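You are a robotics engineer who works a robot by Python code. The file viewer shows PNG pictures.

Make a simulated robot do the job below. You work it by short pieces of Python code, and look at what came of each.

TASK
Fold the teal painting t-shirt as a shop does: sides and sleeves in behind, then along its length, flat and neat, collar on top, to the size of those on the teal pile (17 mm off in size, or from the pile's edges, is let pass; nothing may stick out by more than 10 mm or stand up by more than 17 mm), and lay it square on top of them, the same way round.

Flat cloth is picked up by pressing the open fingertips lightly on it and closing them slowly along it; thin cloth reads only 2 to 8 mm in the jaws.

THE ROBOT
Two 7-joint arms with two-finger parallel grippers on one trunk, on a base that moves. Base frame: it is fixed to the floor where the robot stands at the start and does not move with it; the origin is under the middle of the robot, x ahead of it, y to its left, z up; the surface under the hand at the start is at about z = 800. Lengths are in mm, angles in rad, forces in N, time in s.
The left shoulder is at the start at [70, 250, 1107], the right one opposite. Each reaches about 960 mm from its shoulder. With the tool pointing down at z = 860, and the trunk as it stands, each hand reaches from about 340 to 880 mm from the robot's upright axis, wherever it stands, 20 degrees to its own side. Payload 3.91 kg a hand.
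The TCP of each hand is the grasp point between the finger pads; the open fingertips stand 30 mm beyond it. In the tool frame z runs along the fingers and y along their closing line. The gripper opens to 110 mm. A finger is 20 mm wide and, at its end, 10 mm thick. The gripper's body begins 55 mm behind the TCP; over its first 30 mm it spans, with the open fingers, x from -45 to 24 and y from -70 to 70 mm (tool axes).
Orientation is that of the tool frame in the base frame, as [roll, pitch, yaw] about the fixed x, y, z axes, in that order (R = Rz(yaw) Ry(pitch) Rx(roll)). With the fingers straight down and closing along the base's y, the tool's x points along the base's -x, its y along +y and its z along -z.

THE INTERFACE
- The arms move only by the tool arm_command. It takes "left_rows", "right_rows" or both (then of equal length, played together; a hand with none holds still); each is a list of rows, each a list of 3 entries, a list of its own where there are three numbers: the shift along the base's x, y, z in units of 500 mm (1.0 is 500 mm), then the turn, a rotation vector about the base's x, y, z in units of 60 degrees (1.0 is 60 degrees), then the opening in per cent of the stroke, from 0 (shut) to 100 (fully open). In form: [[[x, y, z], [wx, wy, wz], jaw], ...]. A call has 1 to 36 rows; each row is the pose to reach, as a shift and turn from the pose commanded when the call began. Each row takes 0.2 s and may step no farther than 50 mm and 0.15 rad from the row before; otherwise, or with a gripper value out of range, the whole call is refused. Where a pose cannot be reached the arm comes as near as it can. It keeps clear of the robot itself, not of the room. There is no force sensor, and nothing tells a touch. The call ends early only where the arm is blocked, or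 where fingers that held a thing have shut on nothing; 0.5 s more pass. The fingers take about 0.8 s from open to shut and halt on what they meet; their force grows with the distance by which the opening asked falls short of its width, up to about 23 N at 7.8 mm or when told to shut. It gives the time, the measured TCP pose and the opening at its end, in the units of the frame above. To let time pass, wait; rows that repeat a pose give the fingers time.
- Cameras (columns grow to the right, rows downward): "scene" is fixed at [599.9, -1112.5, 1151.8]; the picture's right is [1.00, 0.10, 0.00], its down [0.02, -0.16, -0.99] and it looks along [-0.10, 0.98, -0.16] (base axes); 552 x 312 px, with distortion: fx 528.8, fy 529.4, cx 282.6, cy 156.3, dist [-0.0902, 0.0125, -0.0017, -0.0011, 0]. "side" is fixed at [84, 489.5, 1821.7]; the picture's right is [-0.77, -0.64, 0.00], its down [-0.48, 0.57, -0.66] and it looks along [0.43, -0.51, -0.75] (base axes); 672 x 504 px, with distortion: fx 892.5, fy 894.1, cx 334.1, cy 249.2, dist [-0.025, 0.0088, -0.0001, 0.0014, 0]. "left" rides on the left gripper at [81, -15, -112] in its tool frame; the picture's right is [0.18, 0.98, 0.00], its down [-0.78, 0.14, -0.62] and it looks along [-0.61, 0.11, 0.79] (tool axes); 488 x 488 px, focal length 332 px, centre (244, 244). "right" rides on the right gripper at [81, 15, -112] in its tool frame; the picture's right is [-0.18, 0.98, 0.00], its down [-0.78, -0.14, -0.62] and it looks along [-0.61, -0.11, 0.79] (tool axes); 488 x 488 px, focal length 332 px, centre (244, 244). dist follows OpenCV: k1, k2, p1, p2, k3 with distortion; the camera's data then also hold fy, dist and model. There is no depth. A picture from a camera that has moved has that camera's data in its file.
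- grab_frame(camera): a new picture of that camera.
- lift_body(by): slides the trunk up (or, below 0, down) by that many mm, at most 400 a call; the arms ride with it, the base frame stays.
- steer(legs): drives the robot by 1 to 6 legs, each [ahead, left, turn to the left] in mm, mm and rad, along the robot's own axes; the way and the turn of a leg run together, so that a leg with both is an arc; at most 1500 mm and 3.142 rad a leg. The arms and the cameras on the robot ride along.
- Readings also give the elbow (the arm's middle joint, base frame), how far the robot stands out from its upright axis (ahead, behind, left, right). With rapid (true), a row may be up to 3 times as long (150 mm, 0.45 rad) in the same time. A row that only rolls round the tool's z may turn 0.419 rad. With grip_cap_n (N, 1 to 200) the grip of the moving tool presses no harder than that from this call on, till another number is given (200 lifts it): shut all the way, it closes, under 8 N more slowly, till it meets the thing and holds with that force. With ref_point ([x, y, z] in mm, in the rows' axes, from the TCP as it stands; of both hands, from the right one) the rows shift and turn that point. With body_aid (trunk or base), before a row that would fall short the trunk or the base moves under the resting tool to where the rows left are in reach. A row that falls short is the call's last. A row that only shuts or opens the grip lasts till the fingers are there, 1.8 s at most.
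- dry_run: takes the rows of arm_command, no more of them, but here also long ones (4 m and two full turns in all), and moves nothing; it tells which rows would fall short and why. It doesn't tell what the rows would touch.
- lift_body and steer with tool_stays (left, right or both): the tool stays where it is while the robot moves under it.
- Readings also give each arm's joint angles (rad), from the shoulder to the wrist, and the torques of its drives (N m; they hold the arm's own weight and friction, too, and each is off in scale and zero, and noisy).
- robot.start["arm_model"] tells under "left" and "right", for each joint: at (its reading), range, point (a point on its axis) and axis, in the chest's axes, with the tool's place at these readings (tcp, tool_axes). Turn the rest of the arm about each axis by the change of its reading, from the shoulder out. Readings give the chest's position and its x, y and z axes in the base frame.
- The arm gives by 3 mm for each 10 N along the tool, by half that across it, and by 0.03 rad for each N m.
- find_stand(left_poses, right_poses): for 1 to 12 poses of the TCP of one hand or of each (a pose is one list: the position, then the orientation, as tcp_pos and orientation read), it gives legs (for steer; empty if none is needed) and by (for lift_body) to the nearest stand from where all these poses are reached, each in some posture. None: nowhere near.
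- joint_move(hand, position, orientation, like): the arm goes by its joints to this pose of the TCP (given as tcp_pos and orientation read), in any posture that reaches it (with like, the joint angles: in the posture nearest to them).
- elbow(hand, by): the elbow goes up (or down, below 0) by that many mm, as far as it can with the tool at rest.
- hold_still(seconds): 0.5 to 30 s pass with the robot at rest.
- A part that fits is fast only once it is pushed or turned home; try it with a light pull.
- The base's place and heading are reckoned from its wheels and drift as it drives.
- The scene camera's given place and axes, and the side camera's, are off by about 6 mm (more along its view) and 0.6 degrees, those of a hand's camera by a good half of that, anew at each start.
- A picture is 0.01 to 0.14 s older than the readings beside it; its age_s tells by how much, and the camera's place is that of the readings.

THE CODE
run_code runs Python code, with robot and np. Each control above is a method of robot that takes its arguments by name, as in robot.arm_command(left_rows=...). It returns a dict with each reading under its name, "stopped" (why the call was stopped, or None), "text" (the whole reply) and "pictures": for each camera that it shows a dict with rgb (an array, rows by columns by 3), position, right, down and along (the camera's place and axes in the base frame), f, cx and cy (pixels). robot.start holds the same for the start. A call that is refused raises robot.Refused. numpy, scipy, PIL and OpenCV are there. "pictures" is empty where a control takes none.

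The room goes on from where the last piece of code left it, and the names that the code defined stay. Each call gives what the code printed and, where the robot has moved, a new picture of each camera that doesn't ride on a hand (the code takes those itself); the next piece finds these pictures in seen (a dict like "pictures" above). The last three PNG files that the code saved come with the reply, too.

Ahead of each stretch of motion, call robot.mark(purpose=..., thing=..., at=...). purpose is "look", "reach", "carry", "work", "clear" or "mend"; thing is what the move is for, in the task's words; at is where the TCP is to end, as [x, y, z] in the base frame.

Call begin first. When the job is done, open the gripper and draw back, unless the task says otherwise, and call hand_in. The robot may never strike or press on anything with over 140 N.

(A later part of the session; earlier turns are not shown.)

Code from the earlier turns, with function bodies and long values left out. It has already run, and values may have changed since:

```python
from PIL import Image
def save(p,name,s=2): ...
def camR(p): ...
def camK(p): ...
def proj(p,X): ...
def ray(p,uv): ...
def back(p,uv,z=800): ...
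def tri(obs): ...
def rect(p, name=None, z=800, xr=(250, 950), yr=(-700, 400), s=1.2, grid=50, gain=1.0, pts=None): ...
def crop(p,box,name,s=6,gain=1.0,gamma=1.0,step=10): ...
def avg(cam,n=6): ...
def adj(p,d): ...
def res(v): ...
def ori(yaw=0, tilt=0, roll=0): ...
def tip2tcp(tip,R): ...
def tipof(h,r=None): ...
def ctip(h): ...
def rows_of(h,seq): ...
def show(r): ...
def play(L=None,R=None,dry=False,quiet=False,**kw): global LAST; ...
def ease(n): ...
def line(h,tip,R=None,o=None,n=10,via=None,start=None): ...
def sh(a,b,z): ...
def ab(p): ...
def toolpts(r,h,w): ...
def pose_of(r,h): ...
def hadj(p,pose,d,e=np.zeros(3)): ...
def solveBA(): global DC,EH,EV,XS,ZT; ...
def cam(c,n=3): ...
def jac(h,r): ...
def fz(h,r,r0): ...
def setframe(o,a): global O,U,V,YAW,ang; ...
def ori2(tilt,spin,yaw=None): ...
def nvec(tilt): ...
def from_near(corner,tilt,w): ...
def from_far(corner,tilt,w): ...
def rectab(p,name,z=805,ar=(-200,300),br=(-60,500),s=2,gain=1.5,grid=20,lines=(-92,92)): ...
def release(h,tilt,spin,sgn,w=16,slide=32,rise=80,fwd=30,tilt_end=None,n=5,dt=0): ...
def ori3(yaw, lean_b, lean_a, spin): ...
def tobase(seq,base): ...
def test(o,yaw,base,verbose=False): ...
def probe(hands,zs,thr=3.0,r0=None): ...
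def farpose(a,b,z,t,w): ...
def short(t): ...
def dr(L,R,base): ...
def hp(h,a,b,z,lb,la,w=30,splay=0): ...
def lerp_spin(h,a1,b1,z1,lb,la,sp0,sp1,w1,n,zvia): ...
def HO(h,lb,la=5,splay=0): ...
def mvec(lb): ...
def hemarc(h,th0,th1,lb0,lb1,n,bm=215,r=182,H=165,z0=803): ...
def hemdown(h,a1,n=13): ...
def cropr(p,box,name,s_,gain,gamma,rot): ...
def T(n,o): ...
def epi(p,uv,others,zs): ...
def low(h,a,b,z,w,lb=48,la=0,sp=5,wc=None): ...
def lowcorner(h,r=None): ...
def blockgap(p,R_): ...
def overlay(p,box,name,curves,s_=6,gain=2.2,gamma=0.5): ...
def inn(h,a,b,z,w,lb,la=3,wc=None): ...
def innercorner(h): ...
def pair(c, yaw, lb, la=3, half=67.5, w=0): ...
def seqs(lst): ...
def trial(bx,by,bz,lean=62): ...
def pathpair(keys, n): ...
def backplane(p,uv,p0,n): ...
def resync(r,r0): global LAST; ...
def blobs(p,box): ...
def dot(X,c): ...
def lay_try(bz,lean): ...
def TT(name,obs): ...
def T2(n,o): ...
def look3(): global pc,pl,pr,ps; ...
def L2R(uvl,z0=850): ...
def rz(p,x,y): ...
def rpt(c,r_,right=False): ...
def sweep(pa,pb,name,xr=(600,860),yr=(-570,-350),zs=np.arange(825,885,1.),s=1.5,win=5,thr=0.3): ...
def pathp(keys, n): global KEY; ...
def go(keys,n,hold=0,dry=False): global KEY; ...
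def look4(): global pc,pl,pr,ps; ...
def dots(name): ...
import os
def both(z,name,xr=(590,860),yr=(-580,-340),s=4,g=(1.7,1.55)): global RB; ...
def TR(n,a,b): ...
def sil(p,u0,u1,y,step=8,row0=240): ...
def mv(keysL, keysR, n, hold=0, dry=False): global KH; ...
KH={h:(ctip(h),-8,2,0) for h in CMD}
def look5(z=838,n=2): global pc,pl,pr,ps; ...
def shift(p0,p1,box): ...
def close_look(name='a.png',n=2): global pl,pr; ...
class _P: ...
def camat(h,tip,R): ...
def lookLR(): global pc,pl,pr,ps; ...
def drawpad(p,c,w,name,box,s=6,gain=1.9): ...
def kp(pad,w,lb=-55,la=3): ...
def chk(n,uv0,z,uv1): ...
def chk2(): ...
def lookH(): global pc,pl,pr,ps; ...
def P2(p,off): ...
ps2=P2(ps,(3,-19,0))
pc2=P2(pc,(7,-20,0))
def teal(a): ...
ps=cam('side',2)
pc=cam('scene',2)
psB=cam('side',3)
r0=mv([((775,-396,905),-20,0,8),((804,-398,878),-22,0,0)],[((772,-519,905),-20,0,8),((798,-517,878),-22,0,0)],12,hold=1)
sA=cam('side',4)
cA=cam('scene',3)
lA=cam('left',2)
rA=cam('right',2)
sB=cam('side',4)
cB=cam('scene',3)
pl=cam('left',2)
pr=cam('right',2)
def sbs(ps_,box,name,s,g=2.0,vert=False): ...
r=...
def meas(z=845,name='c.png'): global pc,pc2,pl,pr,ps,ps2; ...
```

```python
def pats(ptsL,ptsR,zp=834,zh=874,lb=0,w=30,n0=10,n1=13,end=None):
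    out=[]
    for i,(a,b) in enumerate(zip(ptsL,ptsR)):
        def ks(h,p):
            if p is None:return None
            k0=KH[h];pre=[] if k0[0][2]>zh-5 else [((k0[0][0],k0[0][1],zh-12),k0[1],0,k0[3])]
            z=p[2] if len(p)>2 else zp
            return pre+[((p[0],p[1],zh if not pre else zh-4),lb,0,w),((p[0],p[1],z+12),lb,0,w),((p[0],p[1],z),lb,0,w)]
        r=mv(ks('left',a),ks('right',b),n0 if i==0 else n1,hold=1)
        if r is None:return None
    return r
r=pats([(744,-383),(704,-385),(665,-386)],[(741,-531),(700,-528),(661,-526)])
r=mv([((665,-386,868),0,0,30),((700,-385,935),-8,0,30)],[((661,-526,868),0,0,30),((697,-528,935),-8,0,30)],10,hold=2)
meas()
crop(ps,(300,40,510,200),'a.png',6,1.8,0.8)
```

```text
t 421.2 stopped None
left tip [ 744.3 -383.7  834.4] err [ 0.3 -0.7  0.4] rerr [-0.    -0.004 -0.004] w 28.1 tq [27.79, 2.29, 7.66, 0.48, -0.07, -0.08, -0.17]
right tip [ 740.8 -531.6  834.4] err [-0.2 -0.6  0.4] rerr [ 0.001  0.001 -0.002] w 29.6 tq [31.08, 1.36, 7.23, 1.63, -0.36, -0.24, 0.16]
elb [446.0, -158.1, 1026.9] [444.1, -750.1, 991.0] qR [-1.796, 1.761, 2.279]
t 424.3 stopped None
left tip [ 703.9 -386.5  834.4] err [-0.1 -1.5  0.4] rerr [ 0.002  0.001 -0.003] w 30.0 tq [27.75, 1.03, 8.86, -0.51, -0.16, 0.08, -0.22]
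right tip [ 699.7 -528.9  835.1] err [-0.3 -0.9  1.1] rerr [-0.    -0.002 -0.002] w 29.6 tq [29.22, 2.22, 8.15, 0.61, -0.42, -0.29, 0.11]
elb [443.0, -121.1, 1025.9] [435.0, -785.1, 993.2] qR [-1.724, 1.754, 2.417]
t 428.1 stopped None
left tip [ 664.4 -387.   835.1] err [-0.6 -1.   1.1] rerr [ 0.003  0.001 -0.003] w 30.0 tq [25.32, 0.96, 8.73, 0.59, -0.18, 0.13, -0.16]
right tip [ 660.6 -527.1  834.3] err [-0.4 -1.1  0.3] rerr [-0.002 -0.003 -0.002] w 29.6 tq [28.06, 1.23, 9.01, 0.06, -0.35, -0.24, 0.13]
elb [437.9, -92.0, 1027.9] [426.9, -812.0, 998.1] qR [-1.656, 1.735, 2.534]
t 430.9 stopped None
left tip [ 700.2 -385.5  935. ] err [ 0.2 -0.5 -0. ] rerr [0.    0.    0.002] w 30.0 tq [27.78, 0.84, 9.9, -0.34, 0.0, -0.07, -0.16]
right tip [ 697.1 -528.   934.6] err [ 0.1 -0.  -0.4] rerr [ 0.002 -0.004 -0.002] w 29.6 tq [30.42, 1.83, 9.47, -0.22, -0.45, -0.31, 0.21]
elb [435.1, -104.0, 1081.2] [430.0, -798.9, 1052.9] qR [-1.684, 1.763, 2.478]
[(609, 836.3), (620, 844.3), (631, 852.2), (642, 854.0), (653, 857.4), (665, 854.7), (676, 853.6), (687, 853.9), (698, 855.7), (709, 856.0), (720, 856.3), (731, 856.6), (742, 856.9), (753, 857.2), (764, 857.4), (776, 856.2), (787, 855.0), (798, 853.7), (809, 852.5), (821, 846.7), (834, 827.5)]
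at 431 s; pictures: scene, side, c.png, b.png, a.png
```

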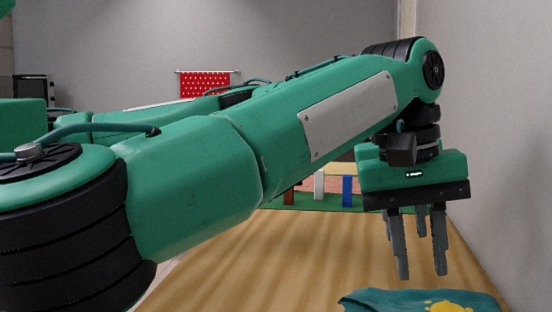

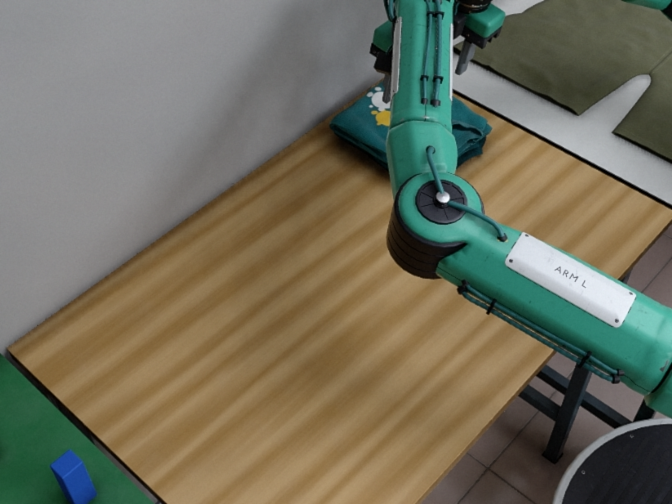

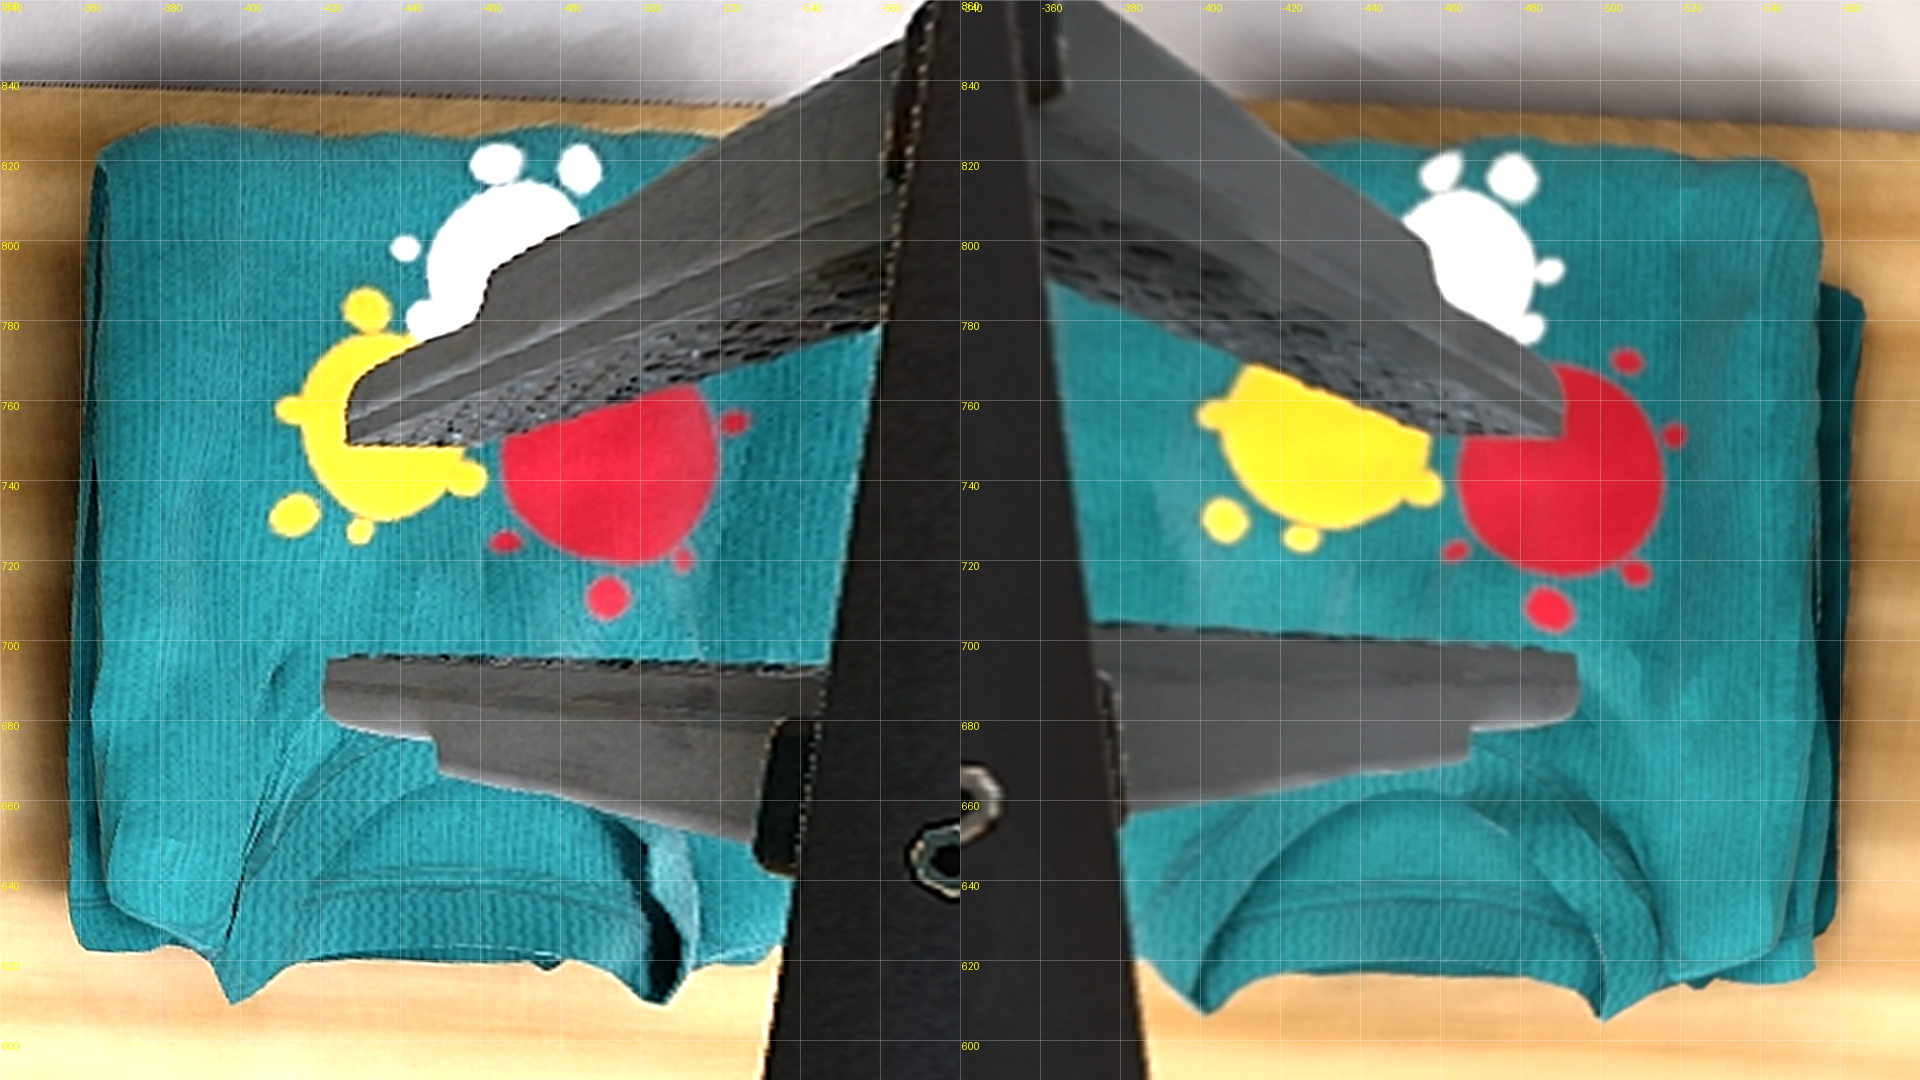

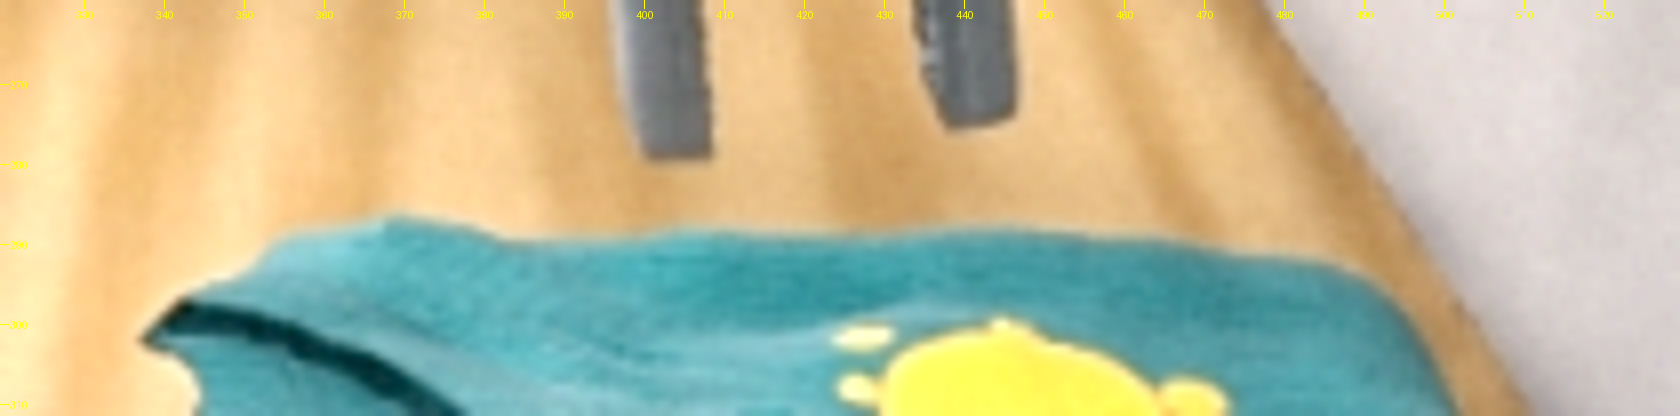

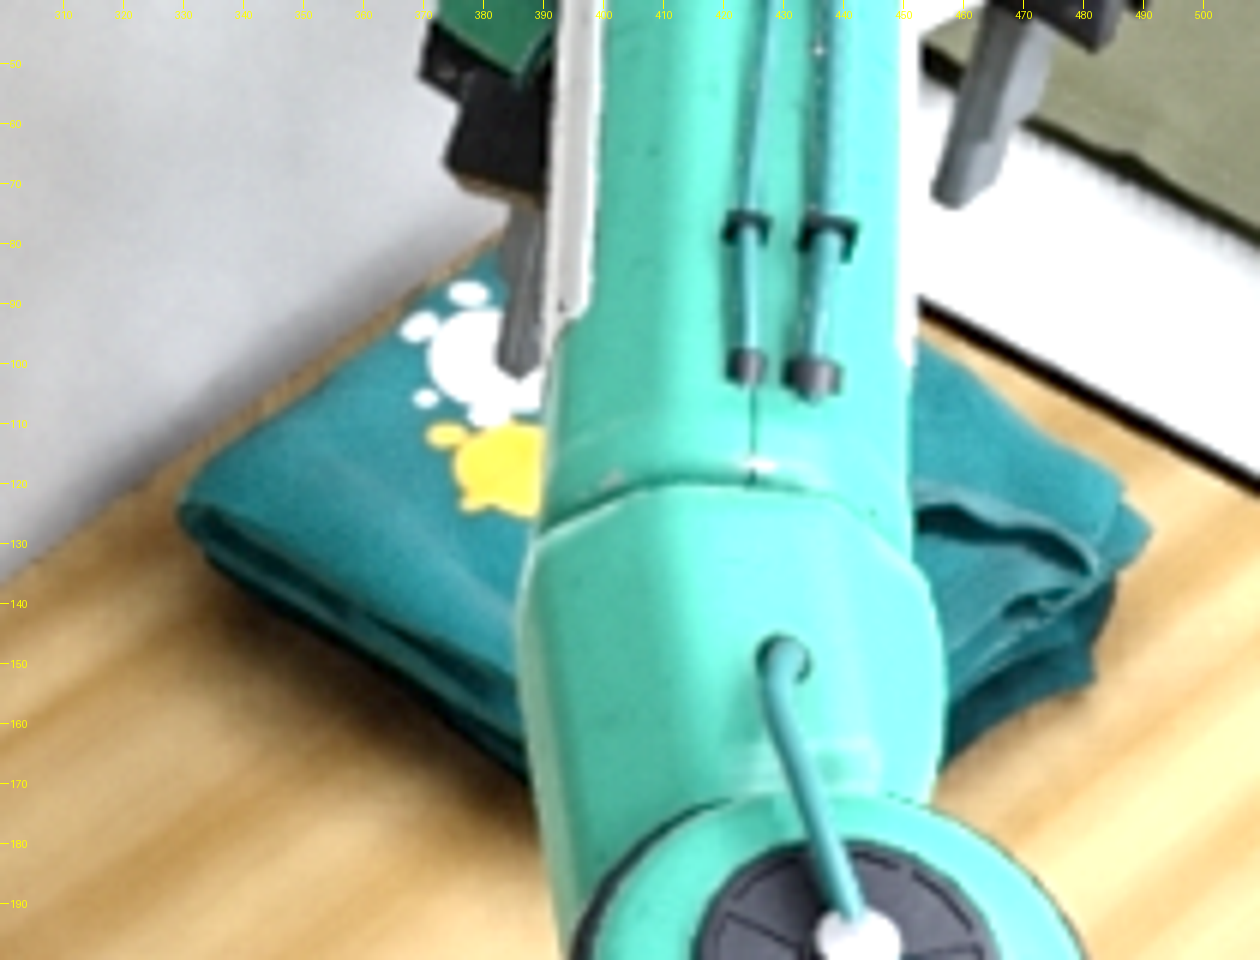

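```python
import cv2
def warp(p,z,xr,yr,s,dx=0,dy=0):
    xs=np.arange(xr[1],xr[0],-1/s);ys=np.arange(yr[1],yr[0],-1/s)
    X,Y=np.meshgrid(xs+dx,ys+dy,indexing='ij');D=np.stack([X,Y,np.full_like(X,z)],-1)-np.array(p['position'])
    a=D@np.array(p['along']);u=p['f']*(D@np.array(p['right']))/a+p['cx'];v=p['f']*(D@np.array(p['down']))/a+p['cy']
    return u.astype(np.float32),v.astype(np.float32)
def prep(p):
    a=p['rgb'].astype(np.float32);g=np.log(a[...,1]+a[...,2]+a[...,0]+10)
    sat=(a.max(-1)-a.min(-1))/(a.max(-1)+5);cl=((a[...,1]>a[...,0]*1.3)&(a[...,2]>a[...,0]*1.3)&(sat>0.35))|((sat>0.6))|(a.min(-1)>150)
    cl=cv2.morphologyEx(cl.astype(np.uint8),cv2.MORPH_CLOSE,np.ones((3,3)));cl[272:]=0
    return g,cl.astype(np.float32)
def sweep(pairs,xr=(595,840),yr=(-570,-345),s=1.5,zs=np.arange(826,880,1.),sig=4):
    vol=0;wt=0
    for pa,pb,dx in pairs:
        ga,ma=prep(pa);gb,mb=prep(pb);V=[];W=[]
        for z in zs:
            ua,va=warp(pa,z,xr,yr,s,dx/2);ub,vb=warp(pb,z,xr,yr,s,-dx/2)
            A=cv2.remap(ga,ua,va,cv2.INTER_CUBIC);B=cv2.remap(gb,ub,vb,cv2.INTER_CUBIC)
            M=cv2.erode(cv2.remap(ma,ua,va,cv2.INTER_NEAREST)*cv2.remap(mb,ub,vb,cv2.INTER_NEAREST),np.ones((5,5)))
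            G=lambda I,q:cv2.GaussianBlur(I,(0,0),q*s)
            A=np.clip(G(A,0.5)-G(A,2.0),-.04,.04)*M;B=np.clip(G(B,0.5)-G(B,2.0),-.04,.04)*M
            w=G(M,sig);V.append(G(A*B,sig)/np.sqrt(G(A*A,sig)*G(B*B,sig)+1e-12)*w);W.append(w)
        vol=vol+np.array(V);wt=wt+np.array(W)
    sc=vol/np.maximum(wt,0.6);k=sc.argmax(0);return zs[k],sc.max(0),(xr,yr,s)
def hshow(H,C,geo,thr=0.35,step=12):
    xr,yr,s=geo;ys=np.arange(-364,-556,-step)
    print('     '+' '.join('%4d'%y for y in ys))
    for x in np.arange(824,600,-step):
        row=[]
        for y in ys:
            i=int((xr[1]-x)*s);j=int((yr[1]-y)*s);row.append('%4d'%(H[i,j]-800) if C[i,j]>thr else '   .')
        print('%4d '%x+' '.join(row))
best=[]
for dx in (1,2,2.5,3,4):
    H,C,geo=sweep([(pl,pr,dx)],zs=np.arange(830,870,1.));best.append((np.mean(C>0.4),dx))
print(best);dx=max(best)[1]
H,C,geo=sweep([(pl,pr,dx)]);hshow(H,C,geo)
PLa,PRa=pl,pr
```

```text
[(np.float64(0.07505788525855416), 1), (np.float64(0.1008972215075894), 2), (np.float64(0.1154650115770517), 2.5), (np.float64(0.1224353614612812), 3), (np.float64(0.08857248520710059), 4)]
     -364 -376 -388 -400 -412 -424 -436 -448 -460 -472 -484 -496 -508 -520 -532 -544
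 824    .    .    .    .    .    .    .    .    .   34   35    .    .    .    .    .
 812    .    .    .    .    .    .    .    .   48   50   49   49    .    .    .    .
 800    .    .    .    .    .    .    .    .   48   28    .    .    .    .    .    .
 788    .    .    .    .    .    .    .    .    .    .    .    .    .    .    .    .
 776    .    .    .    .    .    .    .    .    .    .    .    .    .    .    .    .
 764    .    .    .    .   52   47    .    .    .    .    .    .    .    .    .    .
 752    .    .    .    .   52    .    .    .    .    .    .    .    .    .    .    .
 740    .    .    .    .   52   50    .   46   46   46   41   50    .    .    .    .
 728    .    .    .    .   35   49   48   47   46   47   47   49   47    .    .    .
 716    .    .    .    .    .    .    .    .    .    .   49   49    .    .    .    .
 704    .    .    .    .    .    .    .    .    .    .   49   48    .    .    .    .
 692    .    .    .    .    .    .    .    .    .    .    .    .    .    .    .    .
 680    .    .    .    .    .    .    .    .    .    .    .    .    .    .    .    .
 668    .    .    .    .    .    .    .    .    .    .    .    .    .    .    .    .
 656    .    .    .    .    .   49   49   49   40    .    .    .    .    .    .    .
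 644    .    .    .   52    .    .   40   40   40   43    .    .    .   37    .    .
 632    .    .    .   53    .   41   41   29    .    .   46   52   35   38    .    .
 620    .    .    .    .   41   38   41   36   45    .   26   49   37    .    .    .
 608    .    .    .    .    .    .    .    .    .    .    .    .    .    .    .    .
at 431 s; pictures: none, as the robot has not moved
```

```python
robot.mark(purpose="work",thing="teal painting t-shirt, pat collar and sides flat",at=[652,-386,862])
r=pats([(652,-386,832)],[(646,-499,831)],w=12,zh=876)
r=pats([(768,-391,831)],[(766,-523,831)],w=30,zh=874,lb=-3,n0=17)
robot.mark(purpose="clear",thing="teal painting t-shirt",at=[690,-345,1025])
r=mv([((768,-391,868),-3,0,30),((735,-372,935),-6,0,70),((705,-345,995),-8,0,105)],[((766,-523,868),-3,0,30),((733,-543,935),-6,0,70),((703,-570,995),-8,0,105)],14,hold=2)
meas()
crop(ps,(300,40,510,200),'a.png',6,1.8,0.8)
H,C,geo=sweep([(pl,pr,3)]);hshow(H,C,geo,0.3)
```

```text
t 433.6 stopped None
left tip [ 651.6 -386.7  832.5] err [-0.4 -0.7  0.5] rerr [0.    0.    0.002] w 12.2 tq [25.42, 1.76, 8.8, -0.39, -0.09, -0.05, -0.28]
right tip [ 646.1 -499.7  831.4] err [ 0.1 -0.7  0.4] rerr [-0.    -0.004 -0.003] w 12.2 tq [27.87, 1.71, 8.91, 0.02, -0.34, -0.18, 0.17]
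elb [436.0, -82.8, 1023.1] [430.9, -800.0, 995.9] qR [-1.66, 1.728, 2.602]
t 438.4 stopped None
left tip [ 768.4 -391.9  832.2] err [ 0.4 -0.9  1.2] rerr [ 0.005 -0.002  0.002] w 30.0 tq [27.65, 1.36, 5.89, 0.45, -0.19, 0.03, -0.2]
right tip [ 765.5 -523.5  832.2] err [-0.5 -0.5  1.2] rerr [ 0.002  0.002 -0.003] w 28.1 tq [30.9, 1.44, 6.65, -0.01, -0.38, -0.16, 0.12]
elb [445.9, -184.0, 1031.0] [447.1, -733.9, 1013.0] qR [-1.721, 1.649, 2.246]
t 442.2 stopped None
left tip [ 705.  -345.9  994.6] err [-0.  -0.9 -0.4] rerr [ 0.005  0.003 -0.002] w 105.1 tq [27.29, 1.22, 9.6, 0.09, -0.16, -0.02, -0.14]
right tip [ 703.  -571.2  994. ] err [-0.  -1.2 -1. ] rerr [ 0.002  0.003 -0.002] w 105.5 tq [30.1, 1.56, 9.28, -0.75, -0.43, -0.27, 0.22]
elb [424.9, -88.1, 1111.9] [418.1, -814.0, 1089.0] qR [-1.613, 1.82, 2.386]
[(609, 840.8), (620, 847.3), (631, 855.1), (642, 857.0), (653, 858.9), (665, 856.2), (676, 856.5), (687, 858.4), (698, 860.2), (709, 859.0), (720, 856.3), (731, 855.1), (742, 855.4), (753, 855.7), (765, 855.9), (776, 854.7), (787, 853.5), (798, 852.2), (809, 852.5), (821, 846.7)]
     -364 -376 -388 -400 -412 -424 -436 -448 -460 -472 -484 -496 -508 -520 -532 -544
 824    .    .    .    .    .    .    .    .   36   37   36   41    .    .    .    .
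 812    .    .    .   53   50    .   49   49   49   52   50   50    .   50    .    .
 800    .    .    .    .    .    .   48   48   49   51   49   50    .   45   28    .
 788    .    .    .    .   49   50   48   47   47   49   49   50    .    .    .    .
 776    .    .    .    .    .   51   48   47   46   48   50   51    .   49    .    .
 764    .    .    .    .   51   52   48   46   46   47   50   52    .   47   36    .
 752    .    .    .   50   51   51   47   46   39   46   49   63    .    .    .    .
 740   26    .    .    .   52   52   48   47   47   47   46   51   28   51   32   27
 728    .    .    .   49   50   51   48   46   47   48    .   36   49    .   39    .
 716    .    .    .    .    .   49    .    .   61   36   51   51    .    .    .    .
 704    .    .    .    .    .    .   53    .   52   51   51   51    .   55    .   29
 692    .    .   28    .    .   48    .   50   50    .    .    .    .    .    .    .
 680    .   41   56    .    .   49   50   49   48   46    .    .    .   54    .    .
 668    .    .   56   55    .   50   47   43   46    .    .    .   43    .    .    .
 656    .    .   57    .   51   66   48   40   46    .   66    .   72    .   34    .
 644    .    .   58   56    .    .   41    .   57   51   65   34   35    .   40   34
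 632   30    .   57   49    .   40   34    .   64    .    .    .   35    .    .    .
 620    .    .    .    .    .    .    .    .    .    .    .    .    .    .   43    .
 608    .    .    .    .    .    .    .    .    .    .    .    .    .    .    .    .
at 442 s; pictures: scene, side, c.png, b.png, a.png
```

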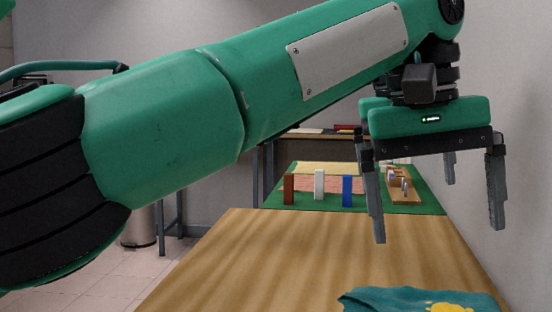

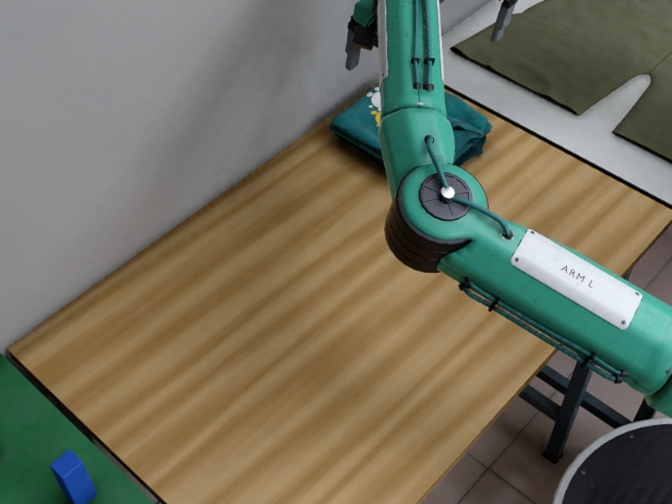

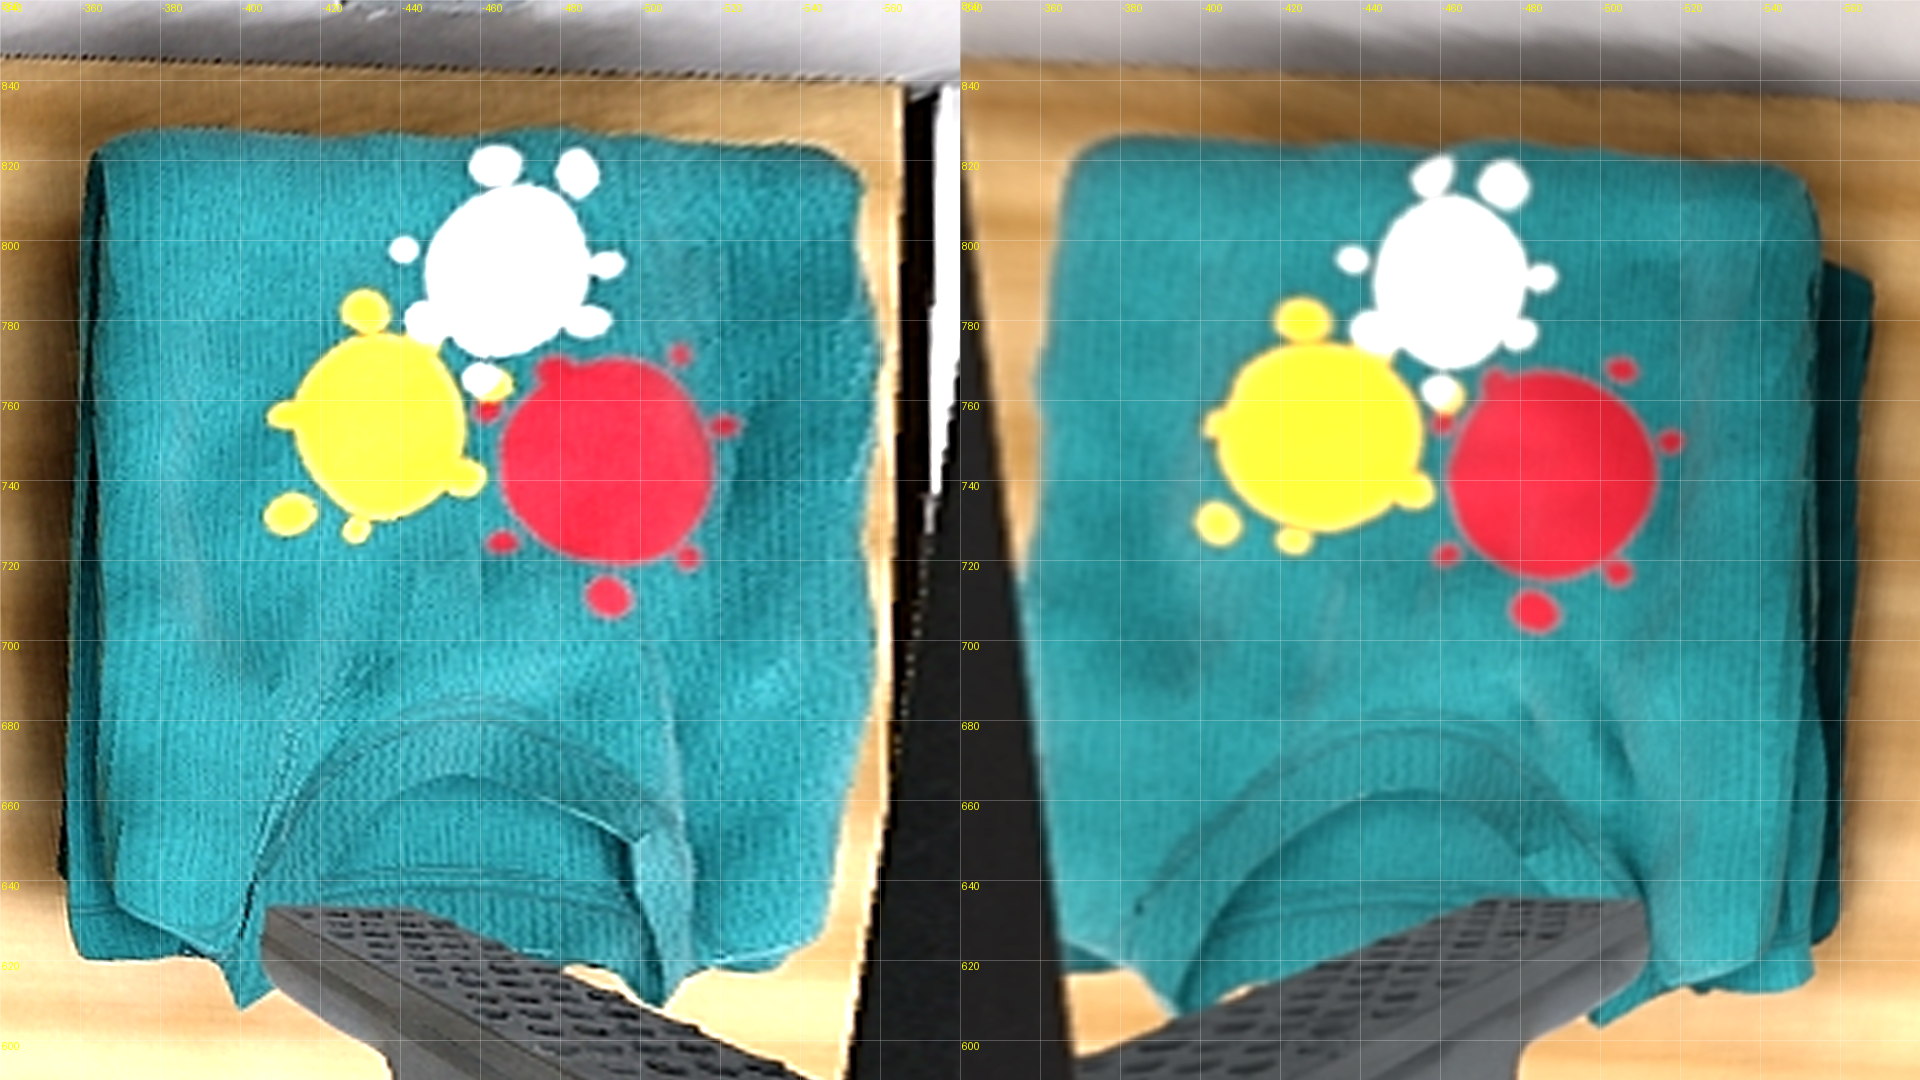

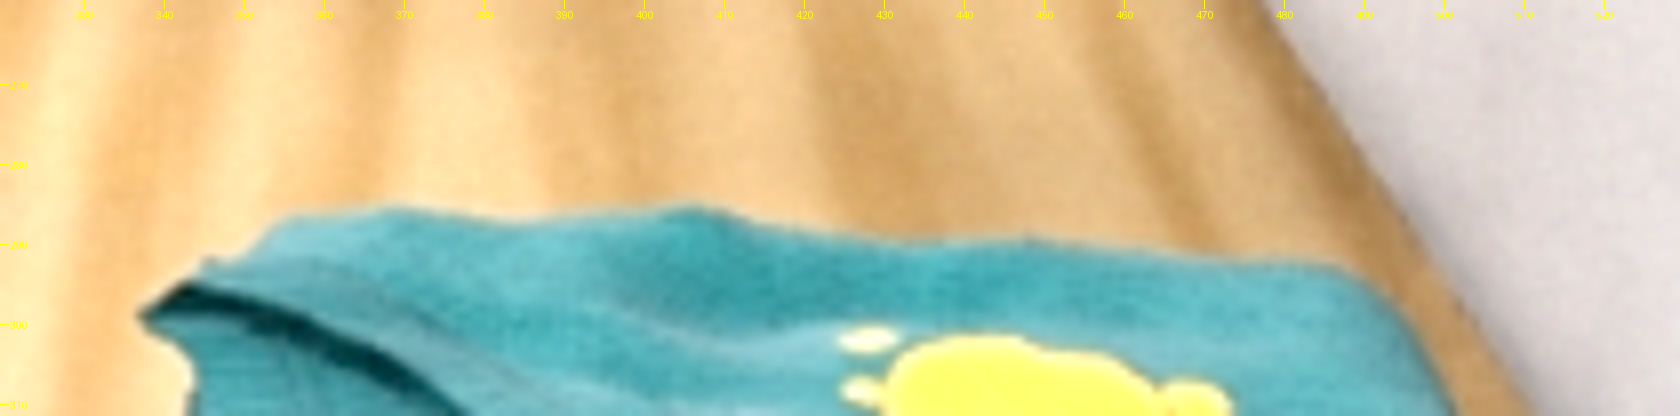

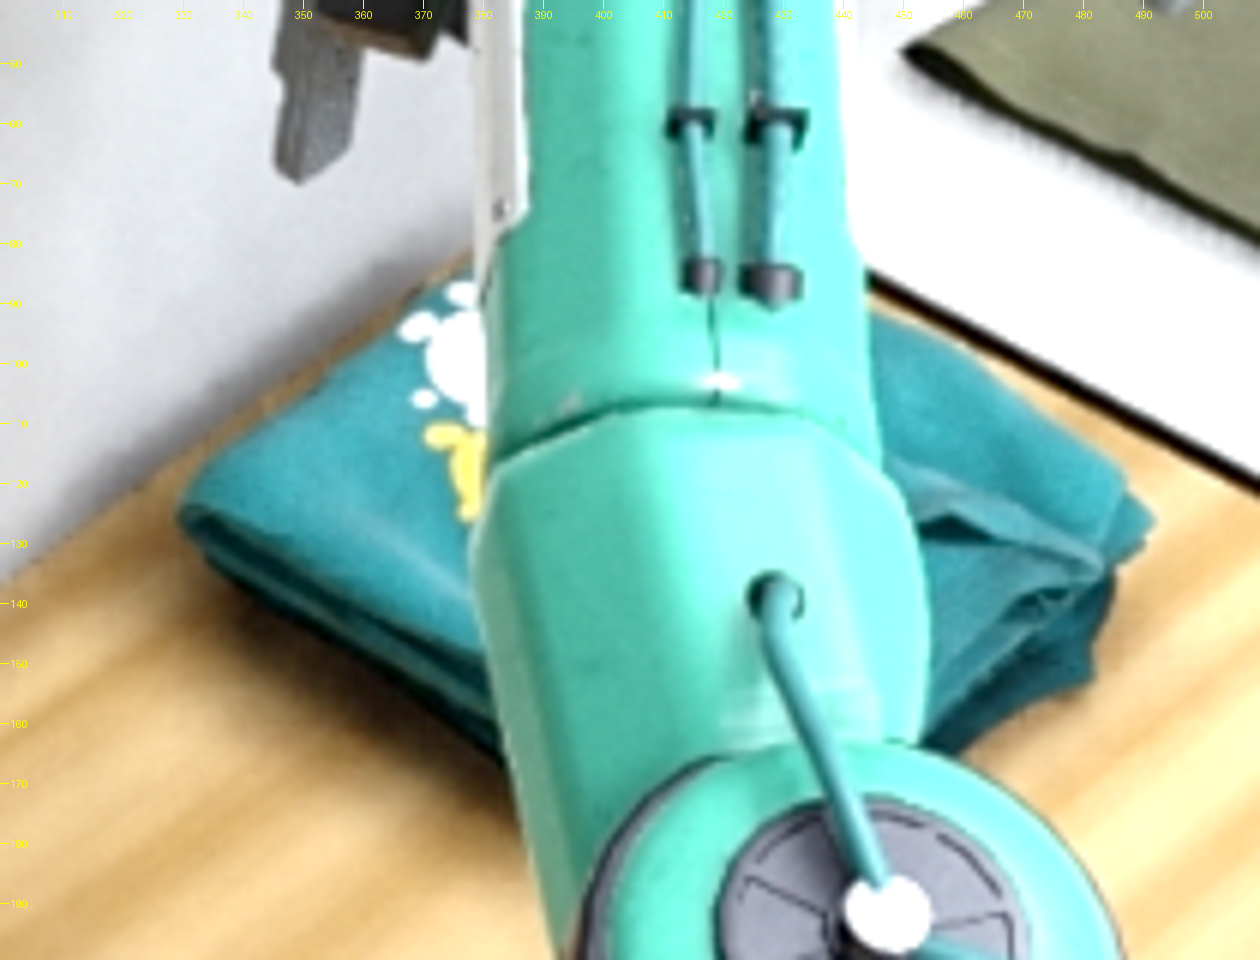

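```python
robot.mark(purpose="work",thing="teal painting t-shirt, draw the top half over the hem",at=[672,-381,872])
r0=mv([((686,-372,915),-3,0,50),((682,-381,872),0,0,30)],[((683,-542,915),-3,0,50),((678,-532,872),0,0,30)],12)
r=mv([((682,-381,841),0,0,30)],[((678,-532,841),0,0,30)],5)
print(fz('left',r,r0),fz('right',r,r0))
lA=cam('left',2);rA=cam('right',2)
r=mv([((672,-381,841),0,0,30)],[((669,-532,841),0,0,30)],6,hold=1)
pl=cam('left',2);pr=cam('right',2)
def cmpv(ps_,name,xr,yr,z=838,s=7):
    ims=[]
    for p in ps_:
        rect(p,'/tmp/t.png',z=z,xr=xr,yr=yr,s=s,grid=10,gain=1.8);ims.append(Image.open('/tmp/t.png').copy())
    os.remove('/tmp/t.png');w,h=ims[0].size;W=Image.new('RGB',(w*len(ims),h))
    for i,im in enumerate(ims):W.paste(im,(w*i,0))
    W.save(name)
cmpv([lA,pl],'a.png',(590,690),(-440,-340));cmpv([rA,pr],'b.png',(590,690),(-575,-475))
```

```text
t 445.2 stopped None
left tip [ 682.1 -382.5  871.6] err [ 0.1 -1.5 -0.4] rerr [ 0.002 -0.002  0.   ] w 30.0 tq [28.09, 1.4, 10.41, -0.41, -0.02, -0.06, -0.2]
right tip [ 678.  -532.5  871.5] err [ 0.  -0.5 -0.5] rerr [ 0.002 -0.004 -0.002] w 29.6 tq [30.2, 2.13, 9.78, 0.14, -0.35, -0.25, 0.12]
elb [438.9, -101.8, 1047.0] [429.9, -805.0, 1025.9] qR [-1.606, 1.754, 2.482]
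t 446.5 stopped None
left tip [ 681.7 -382.3  841.2] err [-0.3 -1.3  0.2] rerr [ 0.002 -0.002  0.   ] w 30.0 tq [27.47, 0.55, 9.19, -0.29, -0.04, 0.05, -0.22]
right tip [ 678.1 -533.   841. ] err [ 0.1 -1.   0. ] rerr [ 0.002 -0.004 -0.003] w 29.6 tq [30.48, 1.99, 9.56, 0.41, -0.33, -0.28, 0.16]
elb [440.0, -99.1, 1030.1] [428.9, -806.9, 1011.0] qR [-1.63, 1.716, 2.485]
1.5896527869599706 -0.19072820500908927
t 448.8 stopped None
left tip [ 672.3 -382.2  840.6] err [ 0.3 -1.2 -0.4] rerr [ 0.002 -0.004  0.   ] w 30.0 tq [28.01, -0.52, 10.49, -0.09, 0.17, -0.08, -0.15]
right tip [ 669.5 -532.5  841. ] err [ 0.5 -0.5  0. ] rerr [ 0.002 -0.004 -0.003] w 29.6 tq [29.55, 0.98, 9.59, 0.09, -0.2, -0.1, 0.17]
elb [438.0, -93.0, 1028.0] [427.0, -813.1, 1010.1] qR [-1.627, 1.716, 2.51]
at 450 s; pictures: scene, side, a.png, b.png
```

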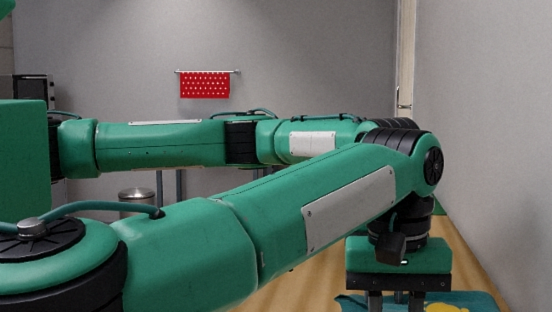

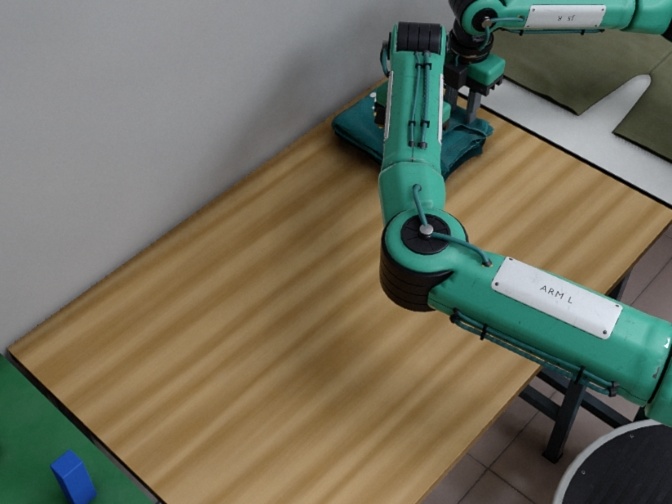

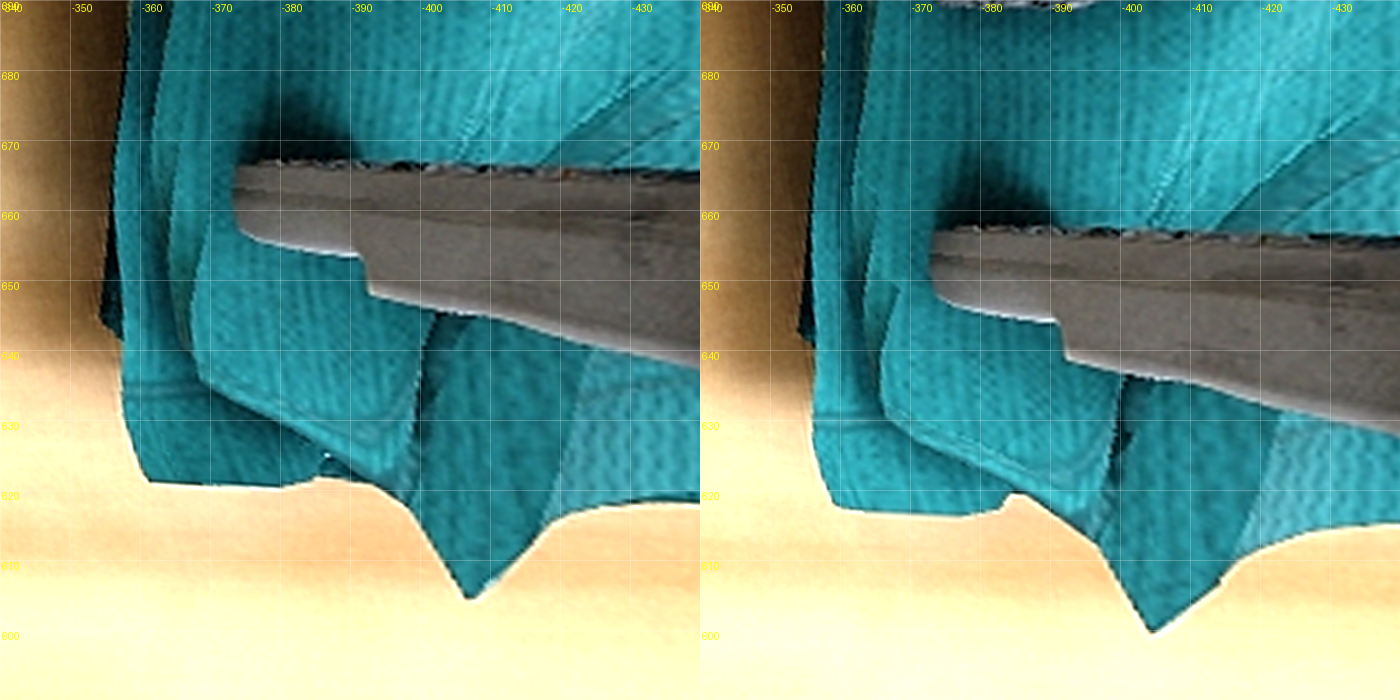

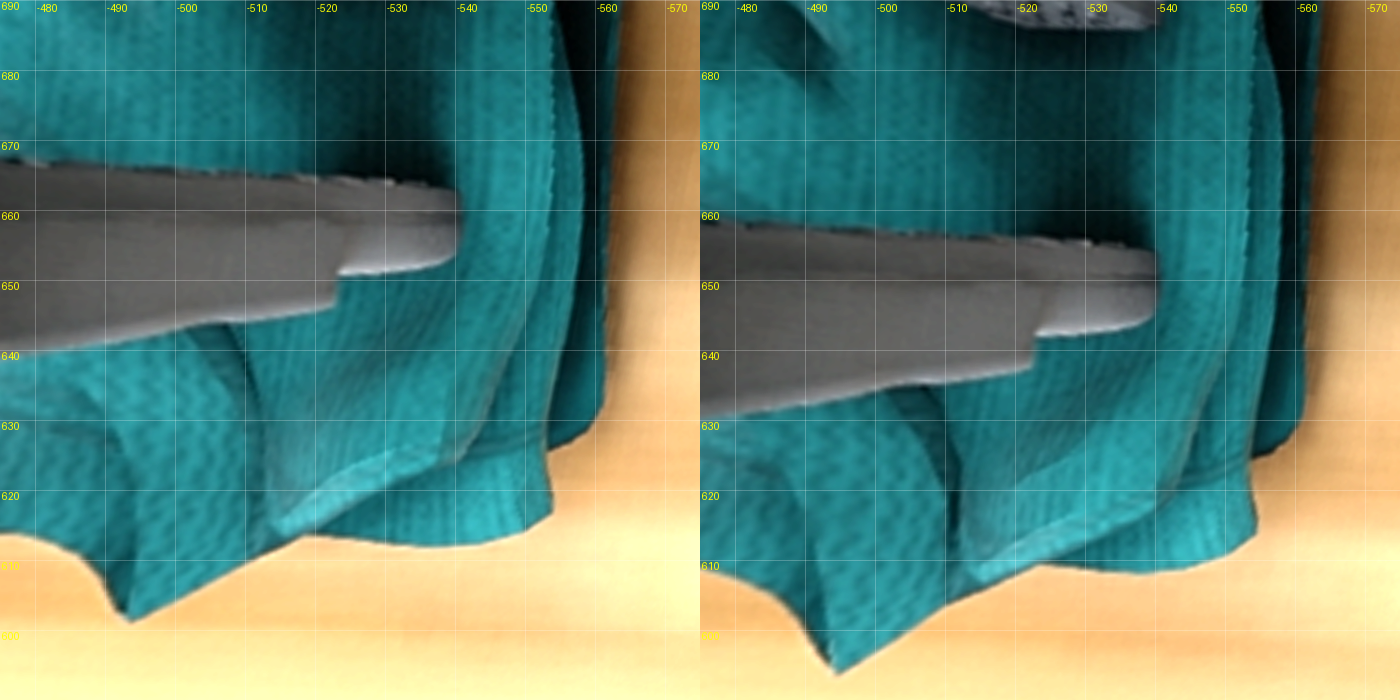

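```python
lA,rA=pl,pr
r=mv([((670,-375,841),0,0,30)],[((669,-537,841),0,0,30)],5)
lB=cam('left',2);rB=cam('right',2)
r=mv([((670,-375,833),0,0,30),((678,-375.5,832),0,0,30)],[((669,-537,833),0,0,30),((678,-537.5,832),0,0,30)],9,hold=1)
print(fz('left',r,r0),fz('right',r,r0))
pl=cam('left',2);pr=cam('right',2);ps=cam('side',3)
cmpv([lA,lB,pl],'a.png',(590,690),(-430,-345));cmpv([rA,rB,pr],'b.png',(590,690),(-570,-485))
sbs([seen['side'],ps],(315,80,505,180),'c.png',5,2.2)
```

```text
t 451.4 stopped None
left tip [ 670.3 -376.3  840.5] err [ 0.3 -1.3 -0.5] rerr [ 0.002 -0.002  0.   ] w 30.0 tq [27.32, 1.88, 10.36, 0.06, 0.01, -0.21, -0.07]
right tip [ 669.4 -537.6  840.2] err [ 0.4 -0.6 -0.8] rerr [ 0.002 -0.004 -0.003] w 29.6 tq [30.36, 2.61, 9.8, -0.06, -0.32, 0.05, 0.15]
elb [437.0, -85.9, 1030.8] [425.1, -817.0, 1011.1] qR [-1.63, 1.71, 2.505]
t 453.8 stopped None
left tip [ 677.3 -376.9  832.5] err [-0.7 -1.4  0.5] rerr [-0.    -0.002  0.   ] w 30.0 tq [26.42, 1.21, 9.27, 0.14, -0.32, 0.09, -0.19]
right tip [ 677.6 -538.4  832.9] err [-0.4 -0.9  0.9] rerr [ 0.004 -0.002 -0.003] w 29.2 tq [29.14, 2.27, 8.63, -0.57, -0.65, -0.18, 0.19]
elb [438.0, -92.1, 1026.1] [427.0, -812.1, 1007.9] qR [-1.637, 1.698, 2.478]
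2.797279869079143 2.0968959692196476
at 454 s; pictures: scene, side, a.png, b.png, c.png
```

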